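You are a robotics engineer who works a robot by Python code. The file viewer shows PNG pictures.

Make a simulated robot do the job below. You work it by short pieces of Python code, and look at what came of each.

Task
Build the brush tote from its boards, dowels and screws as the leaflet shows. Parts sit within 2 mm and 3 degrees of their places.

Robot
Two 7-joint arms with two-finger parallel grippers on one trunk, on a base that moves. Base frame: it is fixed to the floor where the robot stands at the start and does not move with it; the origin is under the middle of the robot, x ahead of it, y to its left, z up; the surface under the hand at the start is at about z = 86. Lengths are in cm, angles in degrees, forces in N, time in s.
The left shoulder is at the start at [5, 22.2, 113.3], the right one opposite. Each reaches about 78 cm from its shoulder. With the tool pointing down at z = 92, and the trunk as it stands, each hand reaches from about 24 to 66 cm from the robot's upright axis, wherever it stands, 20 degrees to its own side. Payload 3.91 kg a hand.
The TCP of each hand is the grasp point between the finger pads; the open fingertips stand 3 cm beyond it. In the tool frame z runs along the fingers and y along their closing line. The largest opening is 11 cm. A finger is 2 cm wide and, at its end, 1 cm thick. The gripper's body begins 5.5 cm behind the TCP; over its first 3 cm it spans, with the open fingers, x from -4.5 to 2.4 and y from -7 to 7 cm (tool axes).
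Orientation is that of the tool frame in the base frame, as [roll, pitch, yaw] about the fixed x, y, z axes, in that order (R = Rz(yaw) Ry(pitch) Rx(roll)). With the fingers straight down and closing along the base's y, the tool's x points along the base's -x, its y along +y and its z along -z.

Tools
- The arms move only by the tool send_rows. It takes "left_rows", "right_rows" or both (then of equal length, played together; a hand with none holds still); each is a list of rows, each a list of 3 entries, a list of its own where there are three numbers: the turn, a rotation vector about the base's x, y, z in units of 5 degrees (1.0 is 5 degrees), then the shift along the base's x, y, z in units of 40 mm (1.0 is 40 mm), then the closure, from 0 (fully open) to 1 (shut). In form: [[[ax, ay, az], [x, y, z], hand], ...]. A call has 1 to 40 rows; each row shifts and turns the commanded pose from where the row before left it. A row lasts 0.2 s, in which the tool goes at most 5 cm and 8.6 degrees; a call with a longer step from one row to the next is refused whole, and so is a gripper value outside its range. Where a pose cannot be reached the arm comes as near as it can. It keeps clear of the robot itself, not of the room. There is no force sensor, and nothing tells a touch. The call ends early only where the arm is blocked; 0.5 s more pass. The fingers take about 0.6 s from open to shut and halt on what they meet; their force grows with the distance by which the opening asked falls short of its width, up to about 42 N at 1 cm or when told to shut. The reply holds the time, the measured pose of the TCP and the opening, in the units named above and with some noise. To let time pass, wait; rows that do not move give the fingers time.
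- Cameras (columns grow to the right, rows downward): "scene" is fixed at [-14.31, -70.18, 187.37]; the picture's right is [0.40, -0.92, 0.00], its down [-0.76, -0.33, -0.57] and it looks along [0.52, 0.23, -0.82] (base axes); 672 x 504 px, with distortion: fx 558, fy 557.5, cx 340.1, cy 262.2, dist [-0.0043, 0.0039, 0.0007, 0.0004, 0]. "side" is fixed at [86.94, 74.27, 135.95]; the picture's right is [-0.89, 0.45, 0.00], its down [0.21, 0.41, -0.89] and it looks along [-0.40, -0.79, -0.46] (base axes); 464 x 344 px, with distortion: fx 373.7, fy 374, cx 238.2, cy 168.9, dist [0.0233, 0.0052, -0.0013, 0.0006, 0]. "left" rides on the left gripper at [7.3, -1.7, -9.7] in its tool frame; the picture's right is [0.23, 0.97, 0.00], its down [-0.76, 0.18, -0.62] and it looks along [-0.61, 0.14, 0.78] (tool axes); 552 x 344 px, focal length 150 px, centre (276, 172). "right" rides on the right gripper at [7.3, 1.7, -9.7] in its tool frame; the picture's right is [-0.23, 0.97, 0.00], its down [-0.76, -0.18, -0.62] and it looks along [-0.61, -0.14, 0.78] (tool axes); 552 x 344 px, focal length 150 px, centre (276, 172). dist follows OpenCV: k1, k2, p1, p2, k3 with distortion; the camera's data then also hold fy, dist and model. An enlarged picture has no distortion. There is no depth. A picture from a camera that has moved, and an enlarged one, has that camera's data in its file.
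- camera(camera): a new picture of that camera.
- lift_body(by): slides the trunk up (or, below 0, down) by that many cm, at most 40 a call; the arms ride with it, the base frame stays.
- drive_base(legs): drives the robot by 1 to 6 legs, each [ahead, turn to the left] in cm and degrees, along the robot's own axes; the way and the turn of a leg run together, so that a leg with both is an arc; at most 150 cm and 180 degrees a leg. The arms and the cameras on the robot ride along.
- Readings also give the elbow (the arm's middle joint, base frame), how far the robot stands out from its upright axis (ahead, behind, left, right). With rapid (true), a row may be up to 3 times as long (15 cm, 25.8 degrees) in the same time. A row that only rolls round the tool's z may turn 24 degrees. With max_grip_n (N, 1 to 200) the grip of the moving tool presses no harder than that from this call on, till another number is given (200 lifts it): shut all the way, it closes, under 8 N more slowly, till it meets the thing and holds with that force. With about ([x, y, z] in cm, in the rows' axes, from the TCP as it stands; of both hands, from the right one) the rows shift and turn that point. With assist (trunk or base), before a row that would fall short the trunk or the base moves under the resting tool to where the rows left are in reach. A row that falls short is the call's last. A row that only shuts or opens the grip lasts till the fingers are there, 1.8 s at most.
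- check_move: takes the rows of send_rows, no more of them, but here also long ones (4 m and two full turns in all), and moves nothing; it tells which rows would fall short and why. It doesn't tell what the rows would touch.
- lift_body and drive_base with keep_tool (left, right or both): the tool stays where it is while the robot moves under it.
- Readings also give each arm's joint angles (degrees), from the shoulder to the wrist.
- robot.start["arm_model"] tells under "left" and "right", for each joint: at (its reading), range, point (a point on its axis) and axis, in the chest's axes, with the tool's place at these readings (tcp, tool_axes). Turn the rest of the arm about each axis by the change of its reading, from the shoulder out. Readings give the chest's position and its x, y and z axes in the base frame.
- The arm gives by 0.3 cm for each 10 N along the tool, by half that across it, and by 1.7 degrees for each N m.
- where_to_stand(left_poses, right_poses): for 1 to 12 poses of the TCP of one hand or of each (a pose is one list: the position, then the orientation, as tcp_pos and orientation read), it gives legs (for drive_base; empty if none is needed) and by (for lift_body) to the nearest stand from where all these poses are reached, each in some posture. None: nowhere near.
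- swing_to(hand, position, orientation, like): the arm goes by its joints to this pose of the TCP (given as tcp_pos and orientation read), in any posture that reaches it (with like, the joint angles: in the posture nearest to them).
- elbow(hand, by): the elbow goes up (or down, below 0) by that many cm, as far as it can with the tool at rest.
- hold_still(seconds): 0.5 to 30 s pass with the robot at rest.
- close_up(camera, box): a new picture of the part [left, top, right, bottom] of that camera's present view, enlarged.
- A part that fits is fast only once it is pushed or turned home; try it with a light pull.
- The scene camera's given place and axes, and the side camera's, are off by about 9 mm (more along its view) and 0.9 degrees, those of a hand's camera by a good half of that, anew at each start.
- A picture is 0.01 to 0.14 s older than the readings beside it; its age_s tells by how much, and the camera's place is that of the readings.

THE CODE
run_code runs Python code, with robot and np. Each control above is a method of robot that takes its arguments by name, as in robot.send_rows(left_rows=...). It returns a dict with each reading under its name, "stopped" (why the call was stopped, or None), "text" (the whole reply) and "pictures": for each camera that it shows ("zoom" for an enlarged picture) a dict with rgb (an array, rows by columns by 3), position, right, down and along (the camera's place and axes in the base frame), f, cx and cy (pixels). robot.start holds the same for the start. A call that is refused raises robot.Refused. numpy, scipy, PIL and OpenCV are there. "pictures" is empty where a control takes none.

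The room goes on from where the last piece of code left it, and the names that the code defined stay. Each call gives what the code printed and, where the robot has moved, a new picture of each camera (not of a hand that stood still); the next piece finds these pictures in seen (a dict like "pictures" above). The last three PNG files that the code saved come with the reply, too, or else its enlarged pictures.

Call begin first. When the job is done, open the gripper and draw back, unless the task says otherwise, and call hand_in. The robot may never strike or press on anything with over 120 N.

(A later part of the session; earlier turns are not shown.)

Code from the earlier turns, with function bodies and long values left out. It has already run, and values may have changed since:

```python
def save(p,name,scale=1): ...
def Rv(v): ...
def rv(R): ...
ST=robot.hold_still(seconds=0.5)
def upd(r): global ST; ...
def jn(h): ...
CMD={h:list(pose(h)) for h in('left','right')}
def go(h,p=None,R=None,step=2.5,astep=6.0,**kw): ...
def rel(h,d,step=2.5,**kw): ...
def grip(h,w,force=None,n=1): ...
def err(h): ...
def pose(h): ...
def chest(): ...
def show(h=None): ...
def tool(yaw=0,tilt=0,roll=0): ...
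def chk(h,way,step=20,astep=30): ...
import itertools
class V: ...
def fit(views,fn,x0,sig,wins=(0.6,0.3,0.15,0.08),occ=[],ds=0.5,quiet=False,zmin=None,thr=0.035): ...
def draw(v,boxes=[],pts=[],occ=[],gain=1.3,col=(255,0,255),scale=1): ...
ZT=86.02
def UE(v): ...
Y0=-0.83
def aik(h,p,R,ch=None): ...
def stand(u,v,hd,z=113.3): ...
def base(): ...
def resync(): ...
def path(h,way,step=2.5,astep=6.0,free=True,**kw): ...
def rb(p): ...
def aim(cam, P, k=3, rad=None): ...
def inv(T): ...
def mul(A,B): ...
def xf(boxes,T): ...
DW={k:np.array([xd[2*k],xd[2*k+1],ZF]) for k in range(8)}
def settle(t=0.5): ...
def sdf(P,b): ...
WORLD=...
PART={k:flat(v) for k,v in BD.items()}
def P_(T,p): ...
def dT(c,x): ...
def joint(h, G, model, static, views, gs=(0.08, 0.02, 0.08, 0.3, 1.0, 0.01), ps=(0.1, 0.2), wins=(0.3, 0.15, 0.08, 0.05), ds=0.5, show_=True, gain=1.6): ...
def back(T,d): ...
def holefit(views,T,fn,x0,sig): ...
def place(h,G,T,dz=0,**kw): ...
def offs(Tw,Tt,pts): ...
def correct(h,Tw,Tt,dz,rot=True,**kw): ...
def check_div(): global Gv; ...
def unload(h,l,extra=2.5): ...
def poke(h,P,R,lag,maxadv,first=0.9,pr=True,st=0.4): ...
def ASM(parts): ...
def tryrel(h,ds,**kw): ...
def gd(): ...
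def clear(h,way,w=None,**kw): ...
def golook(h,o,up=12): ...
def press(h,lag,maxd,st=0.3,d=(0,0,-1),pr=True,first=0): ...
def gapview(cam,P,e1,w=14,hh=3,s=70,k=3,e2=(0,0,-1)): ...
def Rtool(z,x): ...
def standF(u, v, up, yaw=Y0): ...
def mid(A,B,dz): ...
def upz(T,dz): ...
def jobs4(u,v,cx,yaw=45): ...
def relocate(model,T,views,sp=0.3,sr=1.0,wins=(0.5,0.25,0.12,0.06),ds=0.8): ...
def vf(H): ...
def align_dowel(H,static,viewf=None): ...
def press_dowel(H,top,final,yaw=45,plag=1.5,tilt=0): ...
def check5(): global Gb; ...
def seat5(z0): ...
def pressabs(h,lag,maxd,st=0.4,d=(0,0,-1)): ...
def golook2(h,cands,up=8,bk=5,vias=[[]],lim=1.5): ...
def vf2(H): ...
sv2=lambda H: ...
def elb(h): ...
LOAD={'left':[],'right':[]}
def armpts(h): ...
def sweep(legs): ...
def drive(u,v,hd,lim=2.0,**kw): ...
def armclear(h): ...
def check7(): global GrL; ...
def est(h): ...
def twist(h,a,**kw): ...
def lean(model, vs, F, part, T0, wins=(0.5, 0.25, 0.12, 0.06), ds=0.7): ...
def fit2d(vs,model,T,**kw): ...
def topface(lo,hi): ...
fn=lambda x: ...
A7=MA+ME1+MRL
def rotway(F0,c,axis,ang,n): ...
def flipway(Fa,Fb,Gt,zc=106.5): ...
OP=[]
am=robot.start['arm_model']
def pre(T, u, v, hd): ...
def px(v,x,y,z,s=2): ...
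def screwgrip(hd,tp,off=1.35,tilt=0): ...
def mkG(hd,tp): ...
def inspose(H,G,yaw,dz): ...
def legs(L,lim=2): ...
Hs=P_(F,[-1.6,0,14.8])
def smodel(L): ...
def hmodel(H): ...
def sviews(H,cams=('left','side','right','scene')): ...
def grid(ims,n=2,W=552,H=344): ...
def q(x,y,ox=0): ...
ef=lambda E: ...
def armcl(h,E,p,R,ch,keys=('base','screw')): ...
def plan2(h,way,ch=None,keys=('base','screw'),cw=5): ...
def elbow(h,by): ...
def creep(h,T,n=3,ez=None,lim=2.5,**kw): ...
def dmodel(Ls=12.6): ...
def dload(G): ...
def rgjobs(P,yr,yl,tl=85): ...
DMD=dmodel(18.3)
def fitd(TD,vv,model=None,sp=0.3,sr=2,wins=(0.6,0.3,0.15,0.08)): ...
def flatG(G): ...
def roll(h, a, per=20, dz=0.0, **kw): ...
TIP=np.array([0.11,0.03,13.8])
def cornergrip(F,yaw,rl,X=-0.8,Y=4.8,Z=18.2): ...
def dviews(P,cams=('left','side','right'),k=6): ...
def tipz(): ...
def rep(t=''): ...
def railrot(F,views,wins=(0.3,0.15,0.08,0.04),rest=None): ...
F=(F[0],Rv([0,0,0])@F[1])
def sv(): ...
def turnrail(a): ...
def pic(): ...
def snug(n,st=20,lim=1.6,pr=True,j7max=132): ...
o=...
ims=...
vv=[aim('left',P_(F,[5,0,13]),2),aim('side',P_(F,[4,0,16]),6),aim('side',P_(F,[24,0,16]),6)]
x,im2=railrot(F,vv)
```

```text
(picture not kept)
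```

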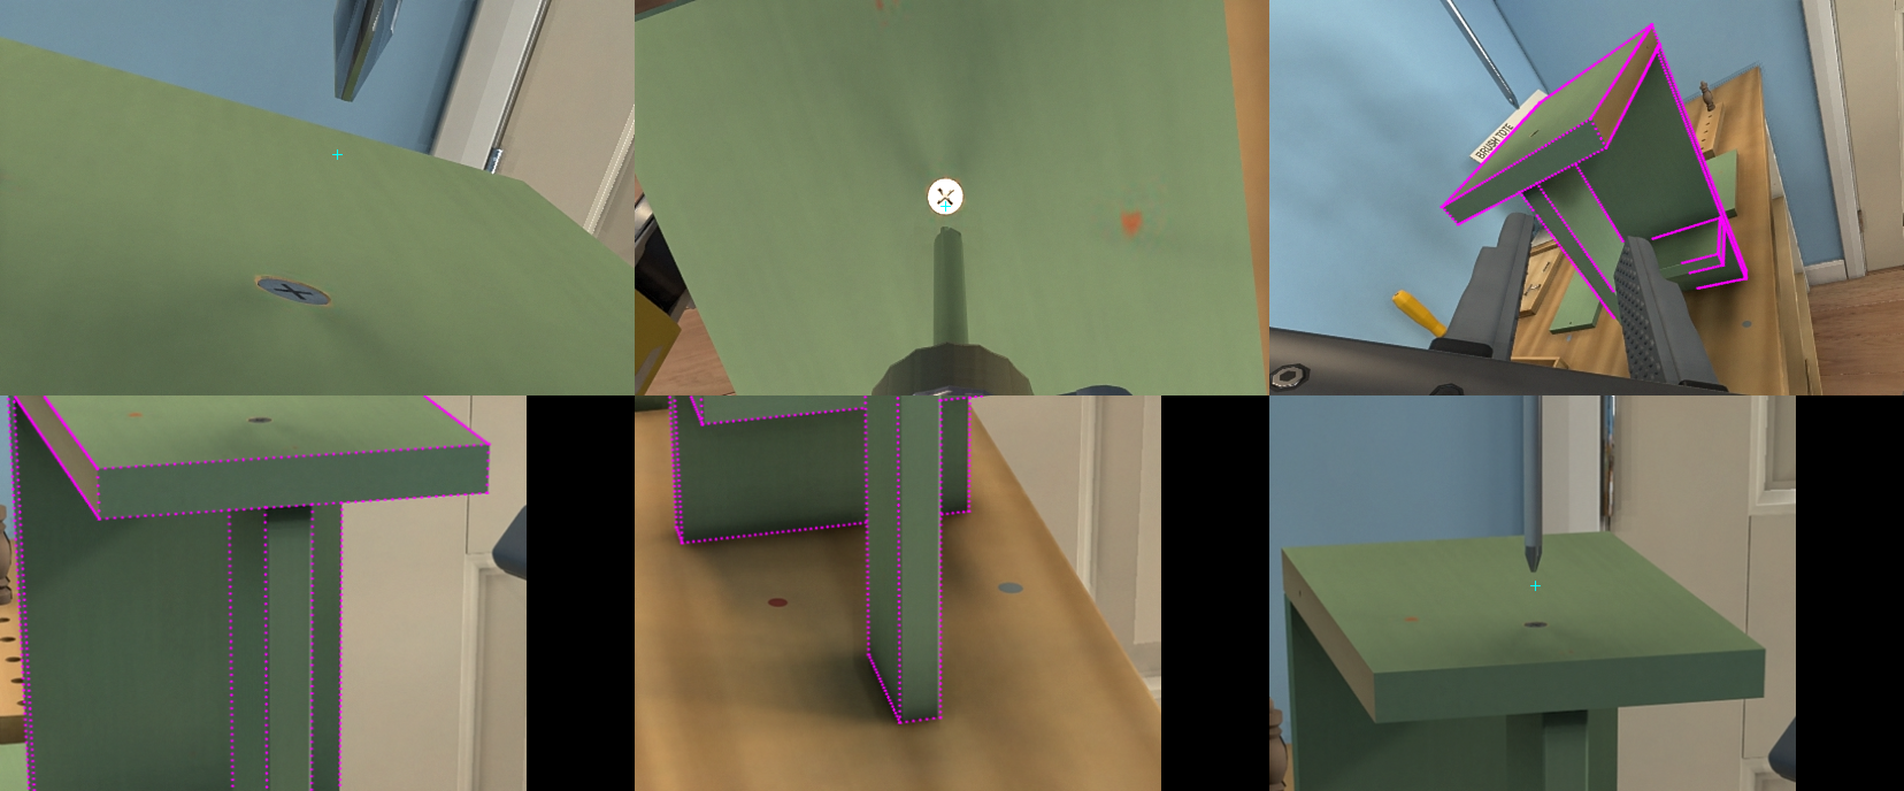

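```python
F=mul(dT(P_(F,[0,0,14]),[-0.08,-0.1,0,0,0,0.5]),F);PART['base']=xf(A7,F);del PART['screw']
TIP=np.array([0.11,0.03,13.35]);GD=(np.array([0,0,-5.7]),np.eye(3));LOAD['right']=dload(GD)
def laypose(v_,yaw=Y0,dz=0): 
    R=tool(yaw,90-1.5,180);return np.array([UE(v_)-1.6,v_,ZT+1.72+dz])+5.7*R[:,2],R
res=[]
for v_ in(24,30):
  for s in itertools.product((-15,-8,0),(-4,4,12),(15,30,45),(105,113,121)):
    a_=plan2('right',[laypose(v_,dz=10),laypose(v_),back(laypose(v_),9.5)],stand(*s),keys=('base',));res.append((a_[0],v_,s,a_[1],a_[2]))
res.sort(key=lambda x:-x[0])
for r in res[:12]: print(r)
```

```text
(27.8, 24, (-15, 12, 45, 121), array([  7.,  18., -22., 105., 116.,  72.,  75.]), array([14., -2., 93.]))
(26.5, 24, (-15, 12, 45, 113), array([ 13.,  19., -20., 115., 124.,  78.,  60.]), array([16., -1., 86.]))
(22.5, 24, (-15, 12, 30, 113), array([ 32.,  17., -45., 101., 131.,  82.,  69.]), array([18., -3., 89.]))
(22.5, 24, (-15, 12, 30, 121), array([ 27.,  16., -48.,  91., 124.,  77.,  82.]), array([16., -3., 96.]))
(21.6, 30, (-15, 12, 45, 121), array([ 18.,  14., -29.,  94., 115.,  76.,  77.]), array([16.,  3., 94.]))
(21.0, 24, (-8, 12, 45, 121), array([  1.,  15., -28., 112., 109.,  80.,  74.]), array([18., -3., 92.]))
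(20.9, 24, (-15, 12, 45, 105), array([ 21.,  13., -15., 121., 128.,  81.,  43.]), array([17.,  4., 79.]))
(20.8, 24, (-8, 12, 45, 113), array([  7.,  14., -27., 123., 114.,  84.,  58.]), array([20., -1., 84.]))
(20.7, 30, (-15, 12, 45, 113), array([ 23.,  14., -27., 104., 121.,  81.,  63.]), array([18.,  4., 87.]))
(19.8, 30, (-15, 12, 45, 105), array([ 31.,  13., -25., 110., 127.,  86.,  50.]), array([20.,  7., 81.]))
(19.6, 24, (-15, 12, 30, 105), array([  40.,   15.,  -42.,  107.,  -43.,  -88., -123.]), array([21., -1., 84.]))
(19.3, 24, (-15, 4, 45, 113), array([ 26.,  12., -29., 100., 121.,  81.,  64.]), array([18., -2., 87.]))
at 1368 s; pictures: none, as the robot has not moved
```

```python
rel('right',[0,0,3]);hd_=base()[2]
go('left',rb([36,24,116]),tool(hd_-85,90,-135));show('left')
legs([[-25,0]])
print(WORLD['sofa'][:2])
drive(-14,11,38)
Ta=(np.array([36,16,116.]),tool(15,55,180));Tb=laypose(24,dz=12)
w=[(np.array([26,20,128.]),tool(25,15,180)),Ta,Tb];print(CMD['right'][0],CMD['left'][0],clear('right',[CMD['right']]+w,load=LOAD['right']),chk('right',w+[laypose(24),back(laypose(24),9.5)],10,20))
```

```text
left [ 26.92  34.61 116.01] err [-0.12  0.04  0.01] [0.1 0.  0.2] w 3.59 q [  -4   78    1  111  -13   64 -133]
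(np.float64(4.713080167950999), 'base')
base [-14.1 -16.7  29.3]
(array([ 2.5, 97. , 42. ]), array([42.5, 43. , 42. ]))
base [-13.6  11.5  37. ] ([[0.0, 61.0], [28.0, 0.0], [0.0, -52.0]], np.float64(16.0), 'base')
[ 25.636  27.081 133.78 ] [  0.687  52.391 115.99 ] 4.170155261653758 right hand would fall short: row 12 (row 12: joint 3, 6 at its end (1 is at the shoulder); short by 0.7 cm and 0.0 degrees; another posture of the arm reaches the last pose; with assist the robot looks for a place from which the rows are in reach)
at 1380 s; pictures: scene, right, left, side
```

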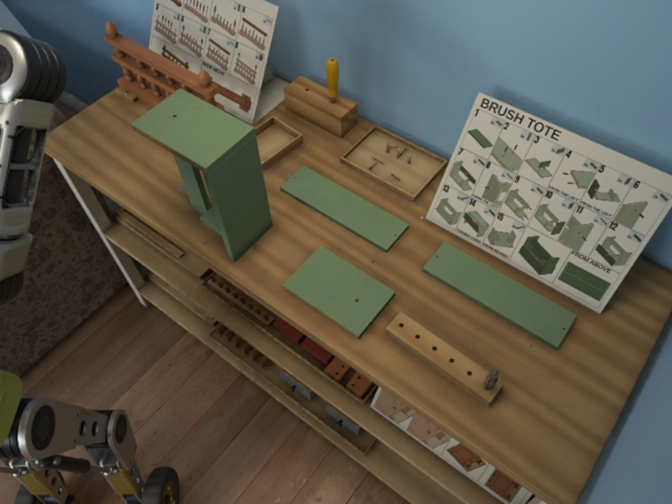

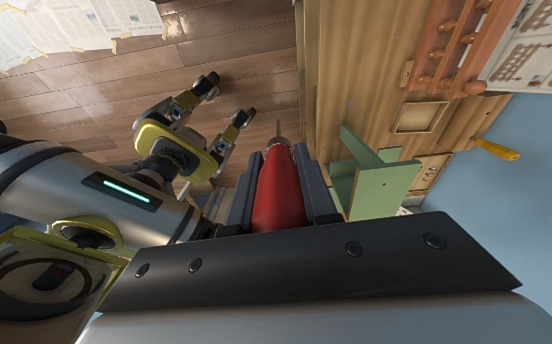

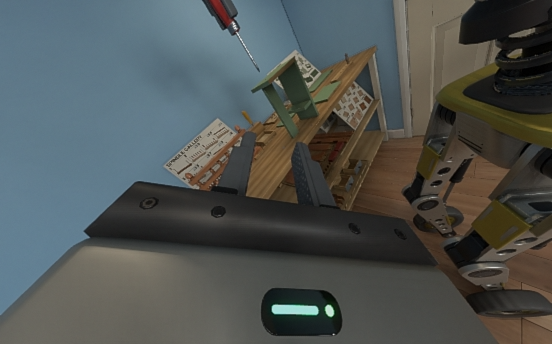

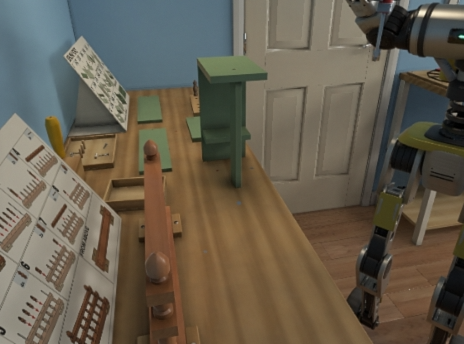

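```python
def findway(h,cands,tail,load=None,lim=2.5,maxn=80,**kw):
    n=0
    for w in cands:
        if clear(h,[CMD[h]]+w+tail[:1],load=load if load is not None else LOAD[h],pr=False,**kw)<lim: continue
        n+=1
        if 'every row' in chk(h,w+tail,10,20): print('found after',n);return w
        if n>=maxn: break
    print('none of',n)
tail=[Tb,laypose(24),back(laypose(24),9.5)]
cands=[]
for yaw,tilt,z in itertools.product((60,45,75,30),(80,100,60),(112,104,120)):
    R=tool(yaw,tilt,180);W=np.array([20,18,z]);cands.append([(W+19*R[:,2],R)])
w=findway('right',cands,tail)
if w: print(w[0][0],w[0][1][:,2])
```

```text
none of 34
at 1380 s; pictures: scene, side
```

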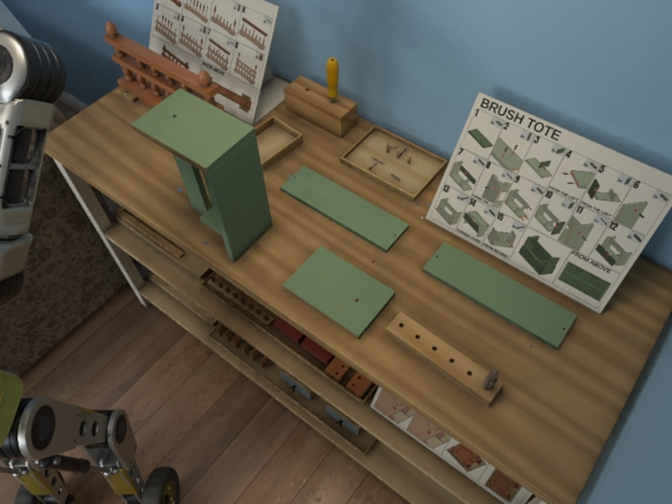

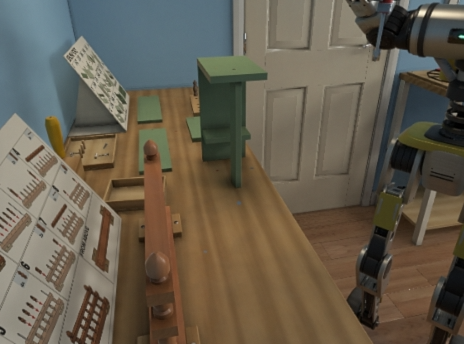

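```python
R=tool(60,75,180);T1=(np.array([20,16,114.])+19*R[:,2],R)
print(clear('right',[CMD['right'],T1],load=LOAD['right']));go('right',*T1);show('right');print(elb('right'))
elbow('right',-35)
print(chk('right',tail,10,20),clear('right',[CMD['right'],Tb],load=LOAD['right']))
```

```text
8.305229549101014
Traceback (most recent call last):
  File "code198", line 2, in <module>
    print(clear('right',[CMD['right'],T1],load=LOAD['right']));go('right',*T1);show('right');print(elb('right'))
                                                               ~~^^^^^^^^^^^^^
  File "code8", line 68, in go
    def go(h,p=None,R=None,step=2.5,astep=6.0,**kw): return path(h,[(p,R)],step,astep,**kw)
                                                            ~~~~^^^^^^^^^^^^^^^^^^^^^^^^^^^
  File "code26", line 81, in path
    r=_path(h,way,step,astep,**kw)
  File "code22", line 6, in path
    if 'every row' not in t: raise RuntimeError(t)
                             ^^^^^^^^^^^^^^^^^^^^^
RuntimeError: right hand would fall short: row 5 (row 5: joint 5 at its end (1 is at the shoulder); short by 2.3 cm and 7.0 degrees; another posture of the arm reaches the last pose; with assist the robot looks for a place from which the rows are in reach)
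at 1380 s; pictures: scene, side
```

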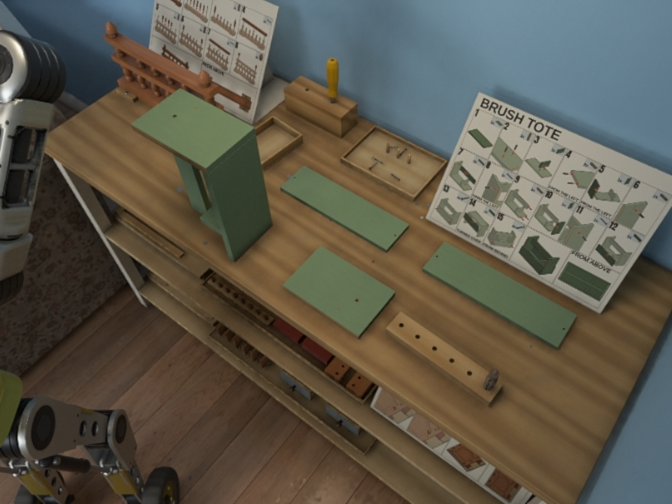

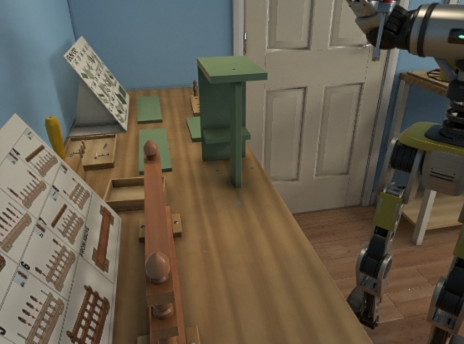

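```python
def FK(h,q,ch=None):
    m=am[h];c,Rc=ch or chest();R=np.eye(3);p=np.zeros(3);pts=[]
    for i in range(7):
        a=np.array(m['axis'][i],float);o=np.array(m['point'][i],float);pts.append(c+Rc@(p+R@o));Ri=Rv(a/np.linalg.norm(a)*(q[i]-m['at'][i]))
        p=p+R@(o-Ri@o);R=R@Ri
    A=np.array(m['tool_axes'],float)
    return c+Rc@(p+R@np.array(m['tcp'])),Rc@R@(A.T if FKT else A),pts[3]
for FKT in(0,1):
    p,R,E=FK('right',jn('right'));print(FKT,p-pose('right')[0],rv(R@pose('right')[1].T),E-elb('right'))
```

```text
0 [ 0.099 -0.122 -0.062] [-0.011  0.047 -0.031] [-0.063 -0.01   0.056]
1 [ 0.099 -0.122 -0.062] [-0.023  0.047 -0.031] [-0.063 -0.01   0.056]
at 1380 s; pictures: none, as the robot has not moved
```

```python
FKT=0
def sols(h,T,q0=None,ch=None,minm=8,ez=None):
    Q,M,E=aik(h,T[0],T[1],ch or chest());q0=jn(h) if q0 is None else np.array(q0,float)
    cost=np.linalg.norm(Q-q0,axis=2)-3*np.minimum(M,25)+np.where(M<minm,1e3,0)
    i=np.unravel_index(cost.argmin(),cost.shape);return Q[i],M[i]
def jline(h,q1,q0=None,st=10):
    q0=jn(h) if q0 is None else np.array(q0,float);n=int(np.ceil(np.abs(q1-q0).max()/st));return [FK(h,q0+(q1-q0)*k/n) for k in range(n+1)]
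def jclear(h,q1,q0=None,pr=True,**kw):
    L=jline(h,q1,q0);c=clear(h,[l[:2] for l in L],load=LOAD[h],pr=pr,**kw)
    ks=tuple(PART.keys());a=min(armcl(h,l[2][None],l[0],l[1],chest(),ks)[0] for l in L)
    ob=[b for k,b in WORLD.items() if k!='body'];e=min(sdf(np.array([l[2] for l in L]),b).min() for b in ob)-6.3
    return round(min(c,a,e),1)
def jmove(h,T,like=None,st=22,lim=2.5,pr=False,via=None):
    q1,m=sols(h,T,like);c=jclear(h,q1);print('to',q1.round(),'margin',round(m),'clear',c);assert c>lim
    for it in range(30):
        q=jn(h);d=q1-q;f=min(1,st/np.abs(d).max())
        if f>=1 or (np.linalg.norm(CMD[h][0]-T[0])<3 and np.linalg.norm(rv(CMD[h][1]@T[1].T))<8): break
        ps=[FK(h,q+d*f*k/3) for k in(1,2,3)]
        path(h,[p[:2] for p in ps],free=False);dz=ps[-1][2][2]-elb(h)[2]
        if abs(dz)>2.0: upd(robot.elbow(hand=h,by=float(dz)));resync()
        if pr: print(jn(h).round(),round(dz,1))
    go(h,*T);show(h)
Tb=laypose(24,dz=14)
q1,m=sols('right',Tb,[30,18,-35,105,-60,-72,-110]);print(q1,m,jclear('right',q1))
print(np.round([l[0] for l in jline('right',q1,st=20)]),np.round([l[1][:,2] for l in jline('right',q1,st=20)],1))
```

```text
[  19.795   17.99   -37.03   102.745  -58.122  -79.594 -107.475] 35.40587379240111 5.2
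[[ 26.  27. 134.]
 [ 24.  35. 129.]
 [ 21.  41. 126.]
 [ 18.  46. 125.]
 [ 18.  50. 126.]
 [ 20.  51. 127.]
 [ 25.  51. 127.]
 [ 32.  48. 124.]
 [ 38.  42. 118.]
 [ 43.  34. 110.]
 [ 43.  24. 102.]] [[ 0.   0.  -1. ]
 [-0.2  0.3 -1. ]
 [-0.4  0.5 -0.8]
 [-0.5  0.7 -0.5]
 [-0.5  0.8 -0.2]
 [-0.4  0.9  0.1]
 [-0.1  0.9  0.4]
 [ 0.3  0.8  0.5]
 [ 0.6  0.7  0.4]
 [ 0.9  0.4  0.2]
 [ 1.  -0.  -0. ]]
at 1380 s; pictures: none, as the robot has not moved
```

```python
go('left',rb([27,36,112]),tool(base()[2]-70,90,-135));show('left')
jmove('right',Tb,like=q1,pr=True)
print(chk('right',[laypose(24),back(laypose(24),9.5)],10,20))
```

```text
left [-13.79  56.39 111.99] err [-0.05 -0.04 -0.01] [-0.   0.1  0.1] w 3.59 q [ -43   48   52  111  -28   84 -124]
to [  20.   18.  -37.  103.  -58.  -80. -107.] margin 35 clear 5.1
[124.  24. -94.  80. -50.  86. -15.] 0.0
[111.  23. -88.  83. -50.  64. -28.] -0.5
[ 97.  22. -80.  86. -51.  42. -40.] 0.5
[ 82.  22. -71.  89. -54.  20. -51.] 0.1
[ 68.  21. -64.  92. -59.  -2. -60.] 0.1
[ 57.  22. -59.  96. -59. -26. -70.] -0.9
[ 46.  24. -56.  99. -56. -53. -82.] -2.0
[  24.   19.  -40.  102.  -58.  -74. -103.] -3.3
right [ 43.28  23.78 101.61] err [ 0.03 -0.08  0.01] [ 0.1 -0.1  0.1] w 2.67 q [  20   19  -38  103  -57  -80 -106]
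every row is in reach
at 1398 s; pictures: scene, right, left, side
```

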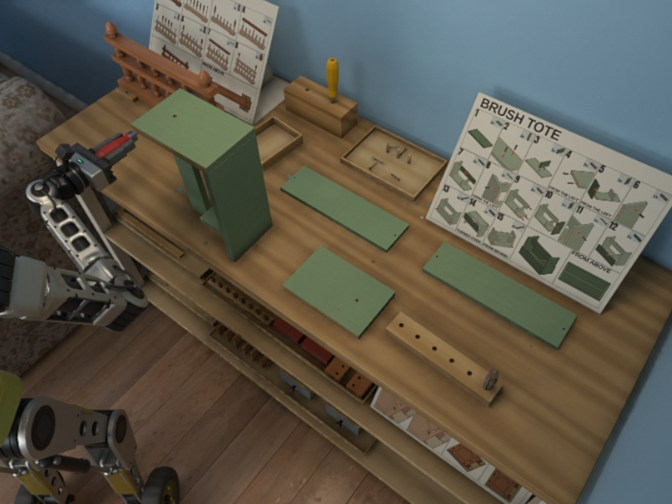

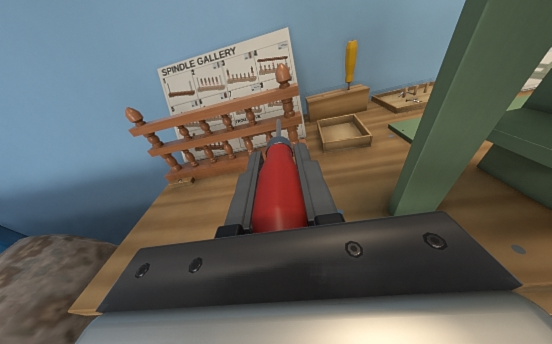

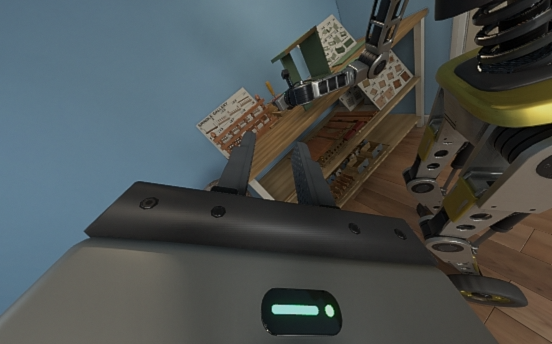

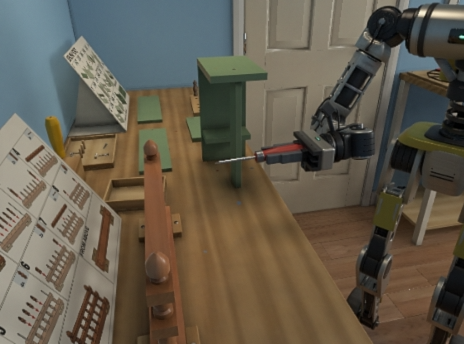

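```python
go('right',*laypose(24,dz=3));go('right',*laypose(24,dz=0.4),step=1);show('right')
log=pressabs('right',0.13,0.9,st=0.15);show('right')
for w_ in(2.9,3.4,4.2,5.2): grip('right',w_)
settle(1.0);LOAD['right']=[]
TD=mul(est('right'),GD)
vv=[aim('right',P_(TD,[0,0,10]),2.5),aim('side',P_(TD,[0,0,10]),4),aim('scene',P_(TD,[0,0,10]),6)]
save(grid([draw(v,xf(DMD,TD)) for v in vv],3),'a.png',1.15)
```

```text
right [43.16 23.97 88.03] err [-0.05  0.04  0.03] [-0.   0.1  0. ] w 2.67 q [ 17  16 -43  79 -68 -74 -82]
 (adv,lag) 0.17,0.01 0.33,0.00 0.47,0.01 0.52,0.11 0.52,0.23
right [43.2  23.81 87.51] err [-0.02 -0.11  0.23] [ 0.  -0.   0.1] w 2.67 q [ 17  15 -43  77 -68 -74 -81]
at 1406 s; pictures: scene, right, side, t.png, a.png
```

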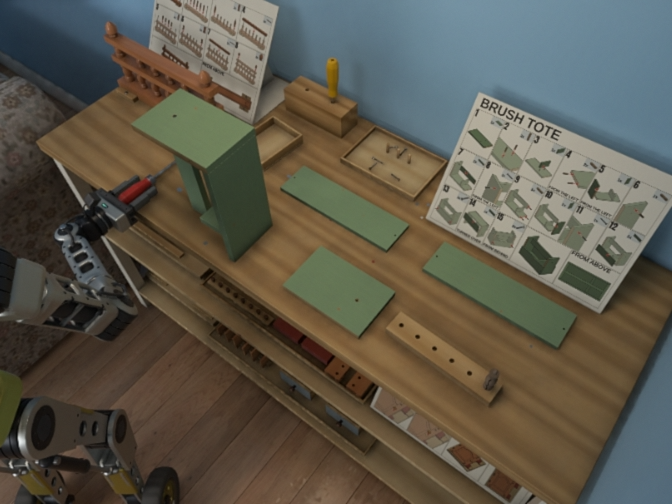

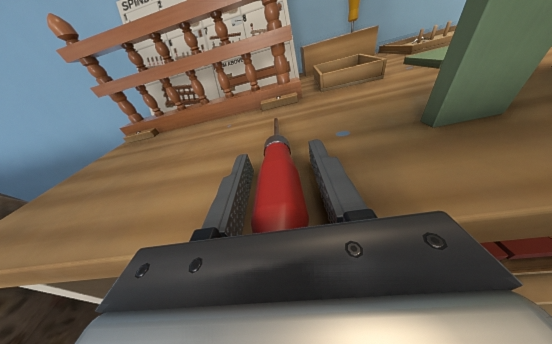

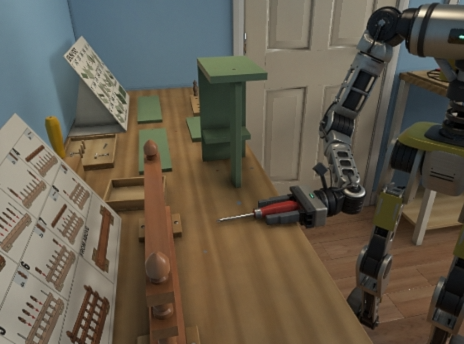

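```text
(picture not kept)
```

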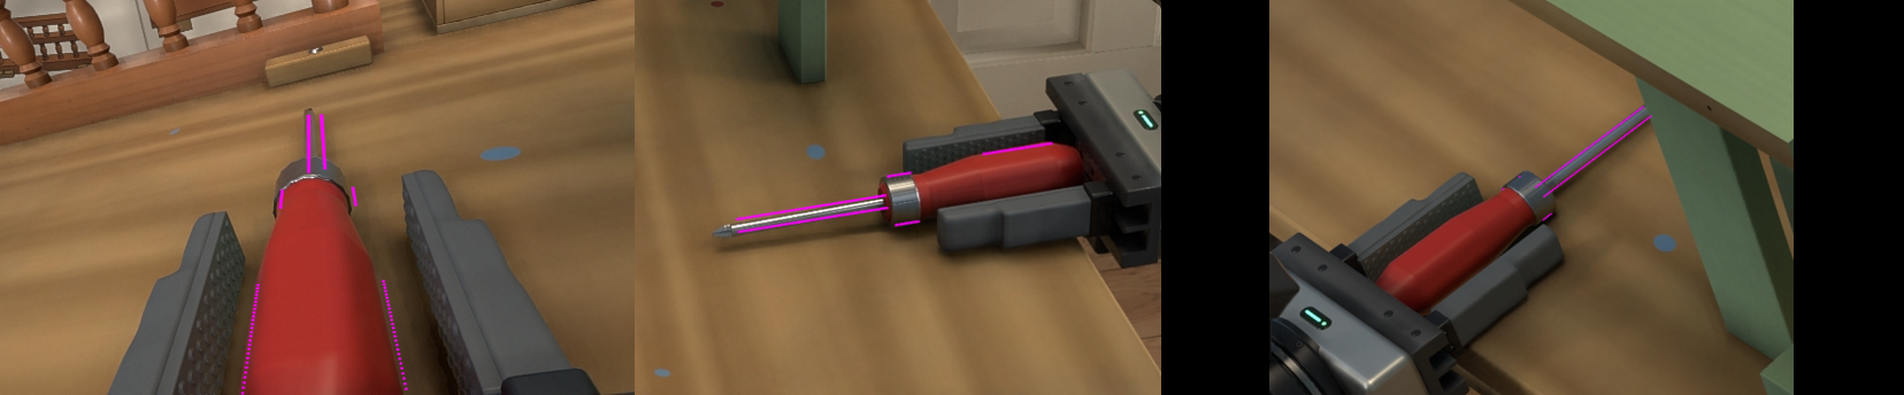

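```python
TLAY=CMD['right']
v=aim('right',P_(TD,[0,0,10]),2.5)
settle(3);v2=aim('right',P_(TD,[0,0,10]),2.5);print(np.abs(v.rgb.astype(float)-v2.rgb).mean())
go('right',*upz(back(CMD['right'],1),0.5),step=1);go('right',*upz(back(CMD['right'],4),6),step=1.5)
vv=[aim('right',P_(TD,[0,0,10]),2.5),aim('side',P_(TD,[0,0,10]),4),aim('scene',P_(TD,[0,0,10]),6)]
TDL=fitd(TD,vv,sp=0.3,sr=1.5);print(TDL[0],TDL[1][:,2]);PART['drv']=dload(TDL)
save(grid([draw(v,xf(DMD,TDL)) for v in vv],3),'a.png',1.15)
print(OP[1][0],[ (np.round(f[0],1)) for f in OP[1][1]][:3])
```

```text
6.510144576452084
fitd [0.03 0.13 0.21 4.87 1.17] 289 0.012
[37.494 24.205 87.704] [ 0.999 -0.01  -0.05 ]
(array([10.206,  3.493,  0.8  ]), array([[ 0.94 ,  0.   , -0.342],
       [-0.342,  0.   , -0.94 ],
       [ 0.   ,  1.   ,  0.   ]])) [array([48.7,  6.7, 87.6]), array([48.7,  6.7, 96.5]), array([48.5, -0.7, 97.4])]
at 1412 s; pictures: scene, right, side, t.png, a.png
```

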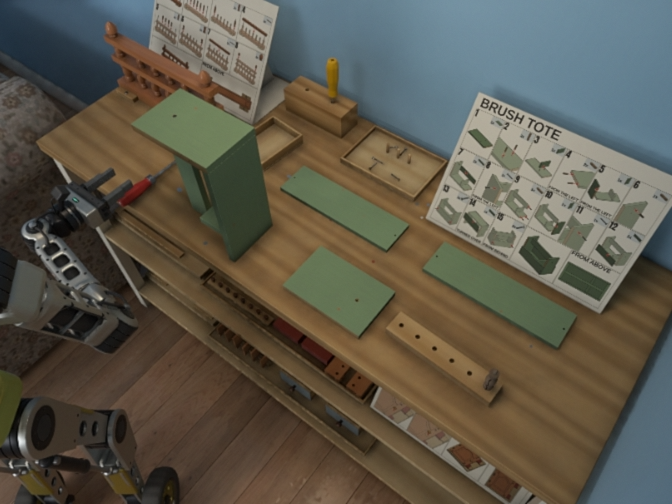

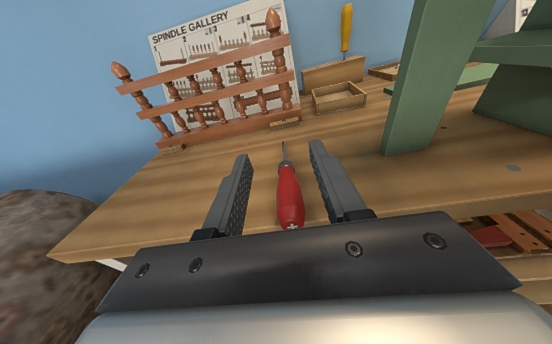

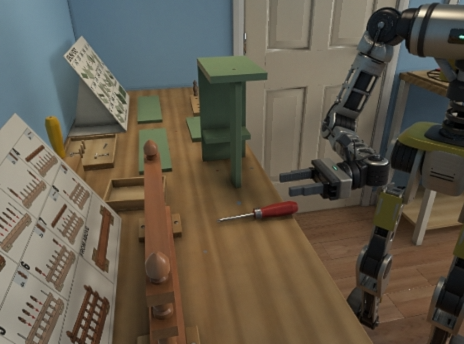

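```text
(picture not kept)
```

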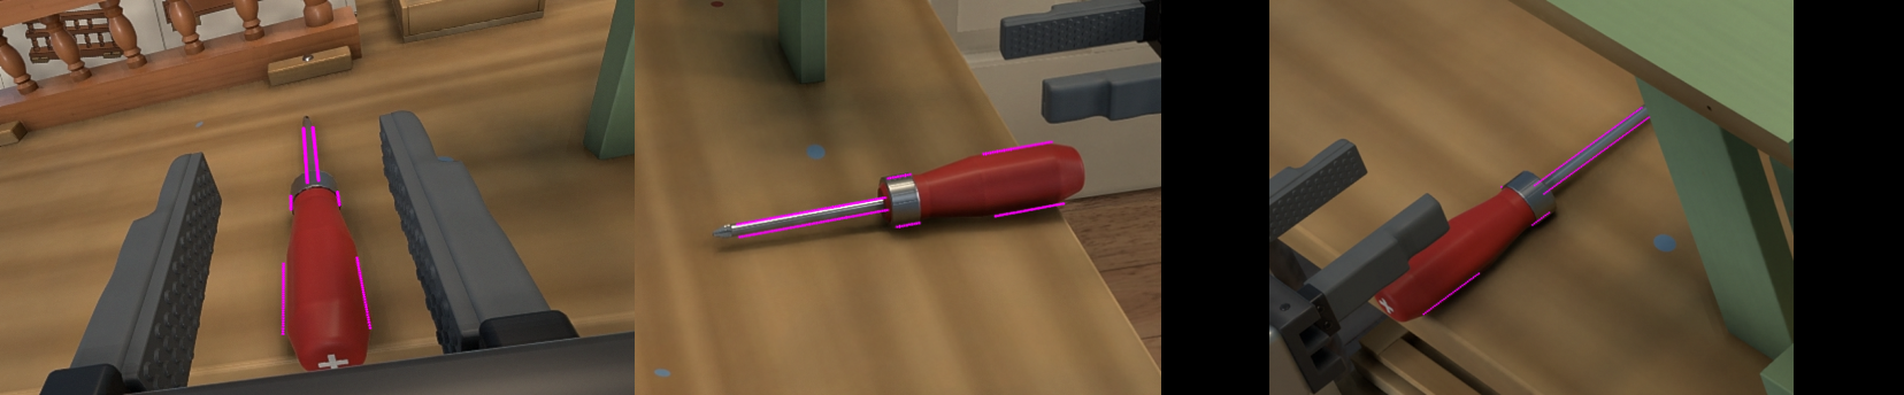

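```python
hd_=base()[2]
go('right',*upz(back(CMD['right'],2),10))
Tq=(rb([38,-28,120]),tool(hd_,5,180));q1,m=sols('right',Tq,[125,60,-95,105,-65,105,20]);print(q1,m,jclear('right',q1))
print(np.round([l[0] for l in jline('right',q1,st=20)]))
```

```text
[ 146.168   59.438 -124.289  111.216  -63.748   92.507   44.619] 22.492885242453326 3.5
[[ 36.  24. 104.]
 [ 35.  33. 114.]
 [ 30.  39. 121.]
 [ 23.  43. 124.]
 [ 19.  44. 123.]
 [ 17.  43. 121.]
 [ 19.  41. 118.]
 [ 23.  36. 116.]
 [ 28.  29. 116.]
 [ 32.  21. 117.]
 [ 34.  12. 120.]]
at 1413 s; pictures: scene, right, side
```

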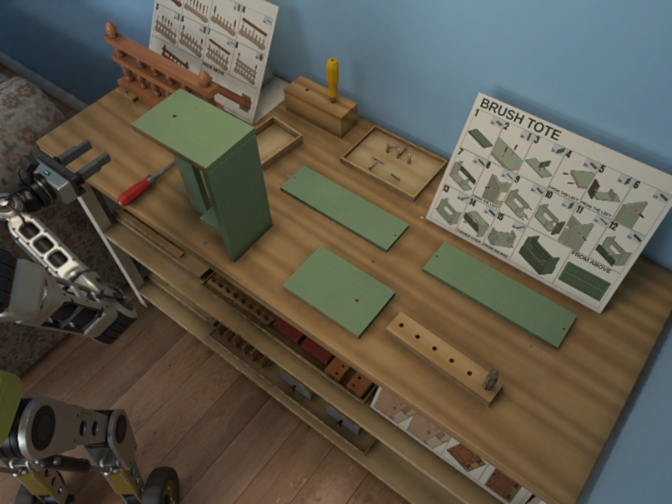

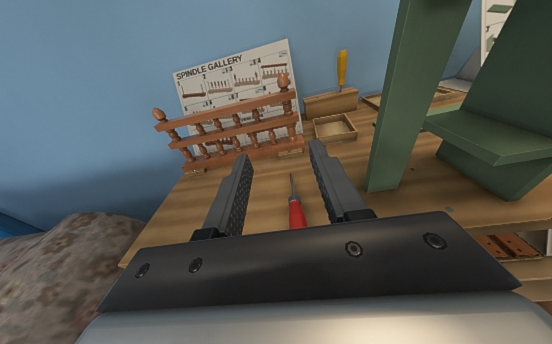

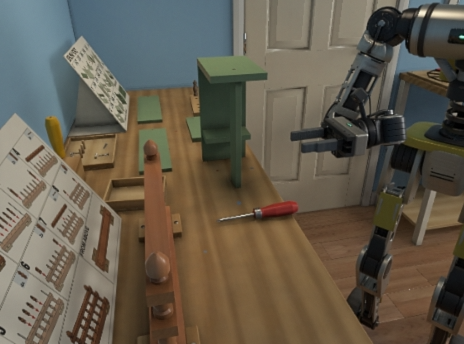

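```python
Tq=(rb([36,-30,123]),tool(hd_,5,180));jmove('right',Tq,like=q1)
drive(0,-35.1,35.3)
Gt=OP[1][0];Fb=standF(48.4,6,-1)
Fs,W=flipway(F,Fb,Gt);Tg=W[0];print(plan2('left',[back(Tg,10)]+W,keys=()))
q1,m=sols('left',back(Tg,10),[-6,4,-23,104,-41,18,45]);print(q1,m,jclear('left',q1));show('left');show('right')
```

```text
to [ 150.   63. -122.  111.  -62.  100.   43.] margin 15 clear 3.5
right [ 33.34   9.2  122.94] err [ 0.13 -0.04 -0.06] [ 0.  -0.2 -0.1] w 5.2 q [ 148   64 -119  111  -63  101   44]
base [  0.2 -35.5  35.6] ([[0.0, 69.0], [-49.0, 0.0], [0.0, -71.0]], np.float64(4.2), 'base')
(25.7, array([  2.,  19., -39., 105.,  36.,  16., -20.]), array([-11.,  -6.,  93.]))
[ -7.171   3.12  -21.789 105.446 -44.986  18.099  48.691] 26.11951434361538 3.4
left [  1.34   9.49 111.94] err [0. 0. 0.] [0. 0. 0.] w 3.59 q [ -44   49   52  111  -28   83 -125]
right [ 47.2  -39.   122.97] err [0. 0. 0.] [0. 0. 0.] w 5.2 q [ 150   64 -121  111  -63  100   43]
at 1438 s; pictures: scene, right, left, side
```

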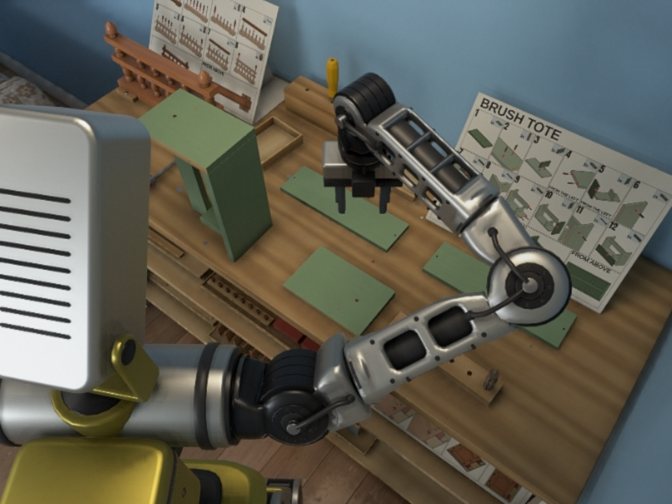

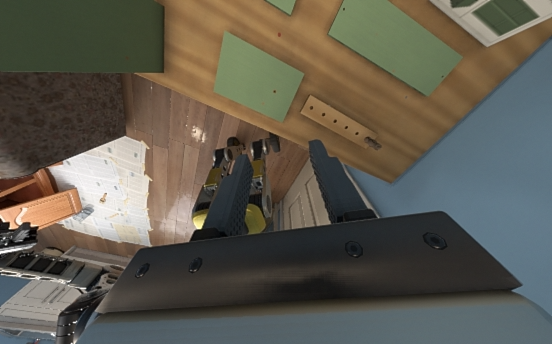

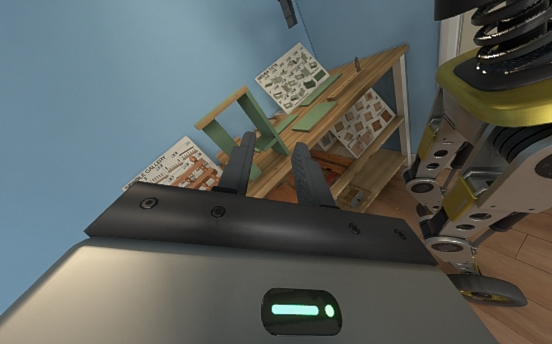

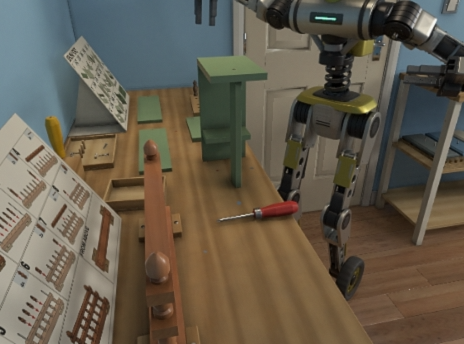

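```python
go('right',[48,-49,119],tool(25,5,135))
grip('left',4);jmove('left',back(Tg,10),like=q1)
vv=[aim('left',P_(F,[12,0,8]),1.3),aim('side',P_(F,[13,0,10]),2.6),aim('scene',P_(F,[13,0,8]),3),aim('right',P_(F,[13,0,8]),1.5)]
F=relocate(A7,F,vv);PART['base']=xf(A7,F)
save(grid([draw(v,PART['base']) for v in vv],2),'a.png')
Fs,W=flipway(F,Fb,Gt);print(chk('left',W,10,20))
print(clear('left',W[1:-1],w=1.6,load=xf(A7,inv(Gt)),skip=('base',)))
```

```text
to [ -7.   3. -22. 105. -45.  18.  49.] margin 26 clear 3.4
left [ 35.36  -8.06 100.62] err [-0.04  0.07  0.08] [-0.  -0.1 -0. ] w 3.95 q [ -1  14 -32 105   7  14   5]
 fit [ 0.004  0.152 -0.022  0.124  0.071  0.305] n 734 med 0.034 sd [0.01 0.01 0.01 0.03 0.03 0.04]
every row is in reach
2.4575490088126415
at 1458 s; pictures: scene, right, left, side, t.png, a.png
```

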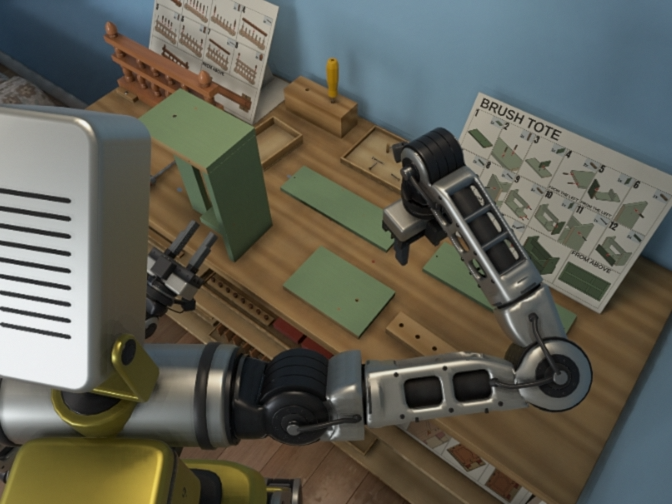

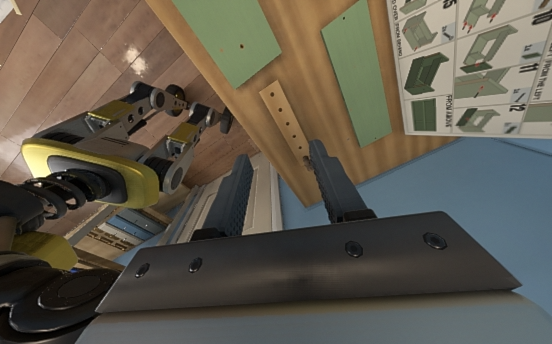

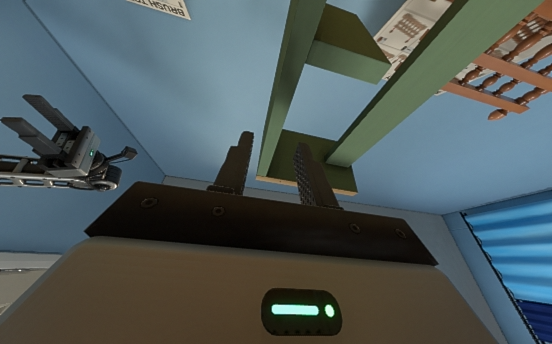

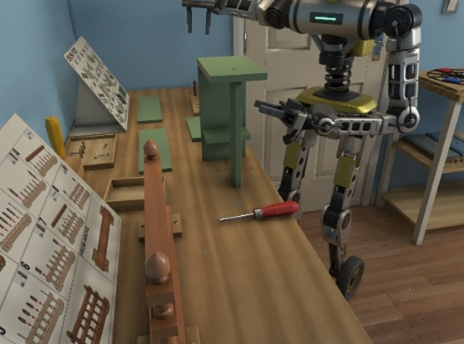

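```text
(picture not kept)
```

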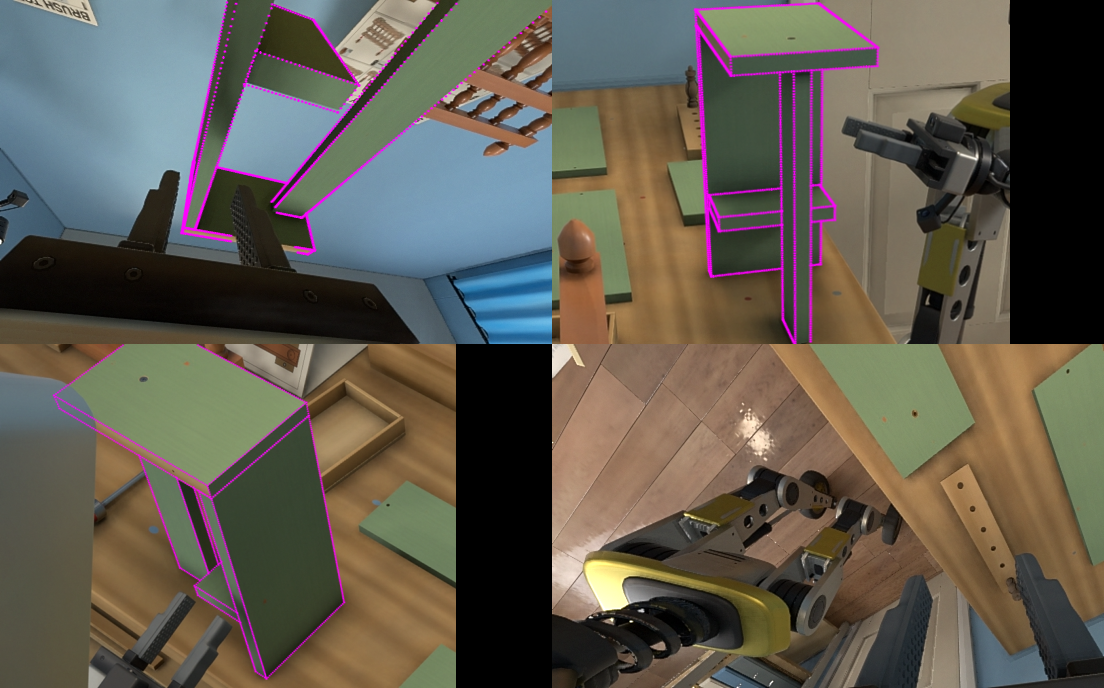

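```python
go('left',*back(W[0],4),step=1.5)
v=aim('left',P_(F,[12,0,5]),1.3);xo=fit([v],lambda x:xf(A7,(F[0]+x,F[1])),np.zeros(3),[0.2]*3,wins=(0.3,0.15,0.08),ds=0.6)
go('left',W[0][0]+xo*[0,1,0],W[0][1],step=1,free=False)
print(grip('left',0,force=200,n=2));show('left')
Gb=inv(Gt);LOAD['left']=xf(A7,Gb);del PART['base']
path('left',W[1:2],step=1,free=False);show('left')
path('left',W[2:-1],step=1.5,astep=3,free=False);show('left')
place('left',Gb,Fb,1.5,step=1,free=False)
Ft=mul(est('left'),Gb)
vv=[aim('left',P_(Ft,[12,0,8]),1.3),aim('side',P_(Ft,[13,0,10]),2.6),aim('scene',P_(Ft,[13,0,8]),3)]
Tw,Gb,ims=joint('left',Gb,A7,[],vv,gs=(0.15,0.15,0.05,0.7,0.7,0.7),wins=(0.6,0.3,0.15,0.08),ds=0.8)
print(Tw[0]-Fb[0],rv(Tw[1]@Fb[1].T));save(grid(ims,3),'a.png',1.1)
```

```text
fit [ 0.064 -0.006 -0.108] n 202 med 0.013 sd [0.01 0.01 0.01]
1.6
left [ 44.85  -8.03 103.87] err [-0.01  0.04 -0.01] [0.1 0.1 0. ] w 1.6 q [ 14   4 -34  92   7   8   4]
left [ 44.88  -7.96 106.44] err [0.01 0.11 0.15] [-0.2  0.1  0.1] w 1.6 q [ 15   3 -33  96   7   3   4]
left [ 44.77   6.09 106.82] err [-0.14  0.04  0.11] [-0.1  0.2  0. ] w 1.61 q [ 110   32 -135   96  -24  -21  -42]
 joint n 551 med 0.017 hand [-0.15 -0.17  0.09  0.02 -0.19  0.11] grasp [ 0.11  0.03  0.    0.22 -0.28  0.09]
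[-0.192 -0.043  1.737] [0.161 0.167 0.246]
at 1481 s; pictures: scene, left, side, t.png, a.png
```

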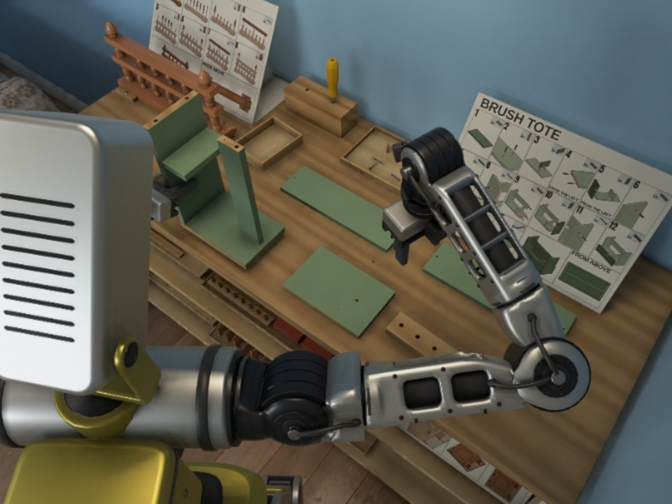

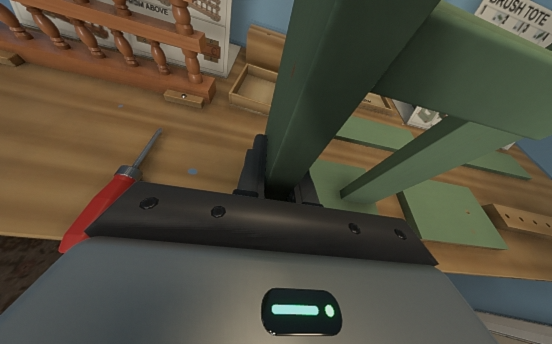

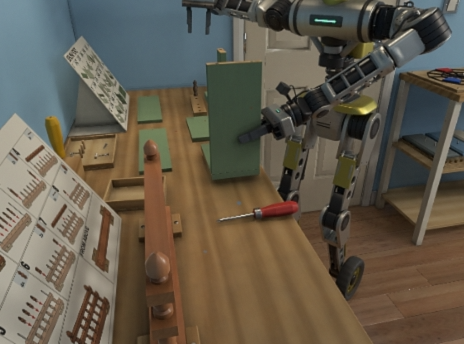

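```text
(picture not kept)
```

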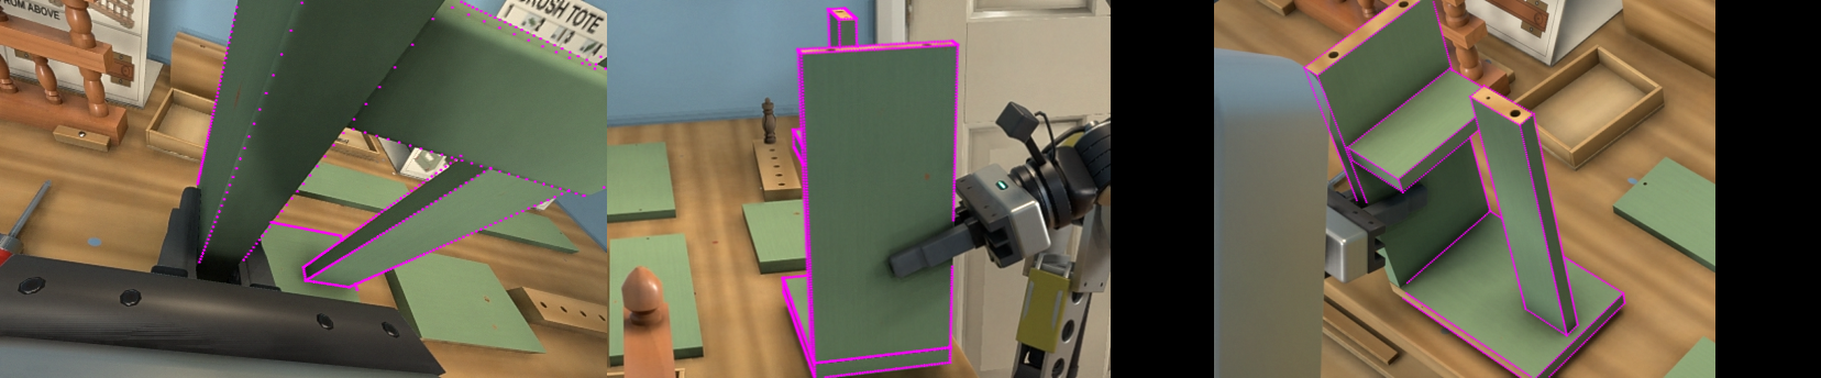

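```python
correct('left',Tw,Fb,0.3,step=0.4);log=pressabs('left',0.25,0.8,st=0.15);show('left')
rel('left',[0,0,log[-1][1]-0.12],step=0.2,free=False)
F=mul(est('left'),Gb);F=(F[0]*[1,1,0]+[0,0,Fb[0][2]],Fb[1])
grip('left',4.5);LOAD['left']=[];go('left',*back(CMD['left'],10),step=1.5)
vv=[aim('left',P_(F,[12,0,8]),1.3),aim('side',P_(F,[13,0,10]),2.6),aim('scene',P_(F,[13,0,8]),3)]
F=relocate(A7,F,vv);PART['base']=xf(A7,F)
H9=[P_(F,[28,4,0.9]),P_(F,[28,-4,0.9]),P_(F,[28,0,17.8])];print(H9,DW)
def tipT(P,R): return (np.array(P,float)-3*R[:,2],R)
res=[]
for s in itertools.product((7.3,),(-30,-24,-18),(40,50,60),(121.7,)):
  a_=min(plan2('right',[tipT(DW[k]+[-3,0,9],tool(Y0,25,180)),tipT(DW[k]+[0,0,1.8],tool(Y0,25,180))],stand(*s))[0] for k in(5,7))
  o=[]
  for H in H9:
    b_=max((min(plan2('right',[tipT(H+[0,0,5],tool(yw,25,180)),tipT(H+[0,0,1],tool(yw,25,180))],stand(*s))[0],plan2('right',[tipT(H+[0,0,4],tool(yw,0,180)),tipT(H+[0,0,-1],tool(yw,0,180))],stand(*s))[0]),yw) for yw in(30,60,90));o.append(b_)
  print(s,a_,o)
```

```text
(adv,lag) -0.05,0.13 0.12,0.11 0.13,0.25 0.12,0.36
left [44.9   6.08 97.69] err [-0.17 -0.05  0.36] [-0.1 -0.   0.3] w 1.61 q [  92   32 -127   89  -36  -23  -42]
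 fit [-0.006  0.124  0.007  0.113 -0.039 -0.001] n 607 med 0.027 sd [0.01 0.01 0.01 0.04 0.03 0.05]
[array([ 44.496,   6.024, 115.638]), array([ 52.495,   5.908, 115.643]), array([ 48.25 , -10.932, 115.607])] {5: array([ 89.552, -17.373,  86.62 ]), 6: array([ 89.475, -20.61 ,  86.62 ]), 7: array([ 89.49 , -23.838,  86.62 ])}
(7.3, -30, 40, 121.7) -99 [(12.7, 90), (-99, 90), (25.6, 90)]
(7.3, -30, 50, 121.7) -99 [(18.5, 90), (18.7, 90), (23.1, 90)]
(7.3, -30, 60, 121.7) 37.9 [(23.0, 90), (19.9, 90), (16.3, 90)]
(7.3, -24, 40, 121.7) -99 [(18.1, 90), (19.1, 90), (23.2, 90)]
(7.3, -24, 50, 121.7) 33.1 [(26.0, 90), (22.3, 90), (15.8, 90)]
(7.3, -24, 60, 121.7) 48.4 [(25.1, 90), (20.3, 90), (9.8, 90)]
(7.3, -18, 40, 121.7) 19.2 [(24.2, 90), (23.7, 60), (16.7, 90)]
(7.3, -18, 50, 121.7) 43.6 [(25.9, 90), (23.4, 90), (10.5, 90)]
(7.3, -18, 60, 121.7) 41.3 [(19.9, 30), (18.5, 90), (5.9, 90)]
at 1489 s; pictures: scene, left, side, t.png
```

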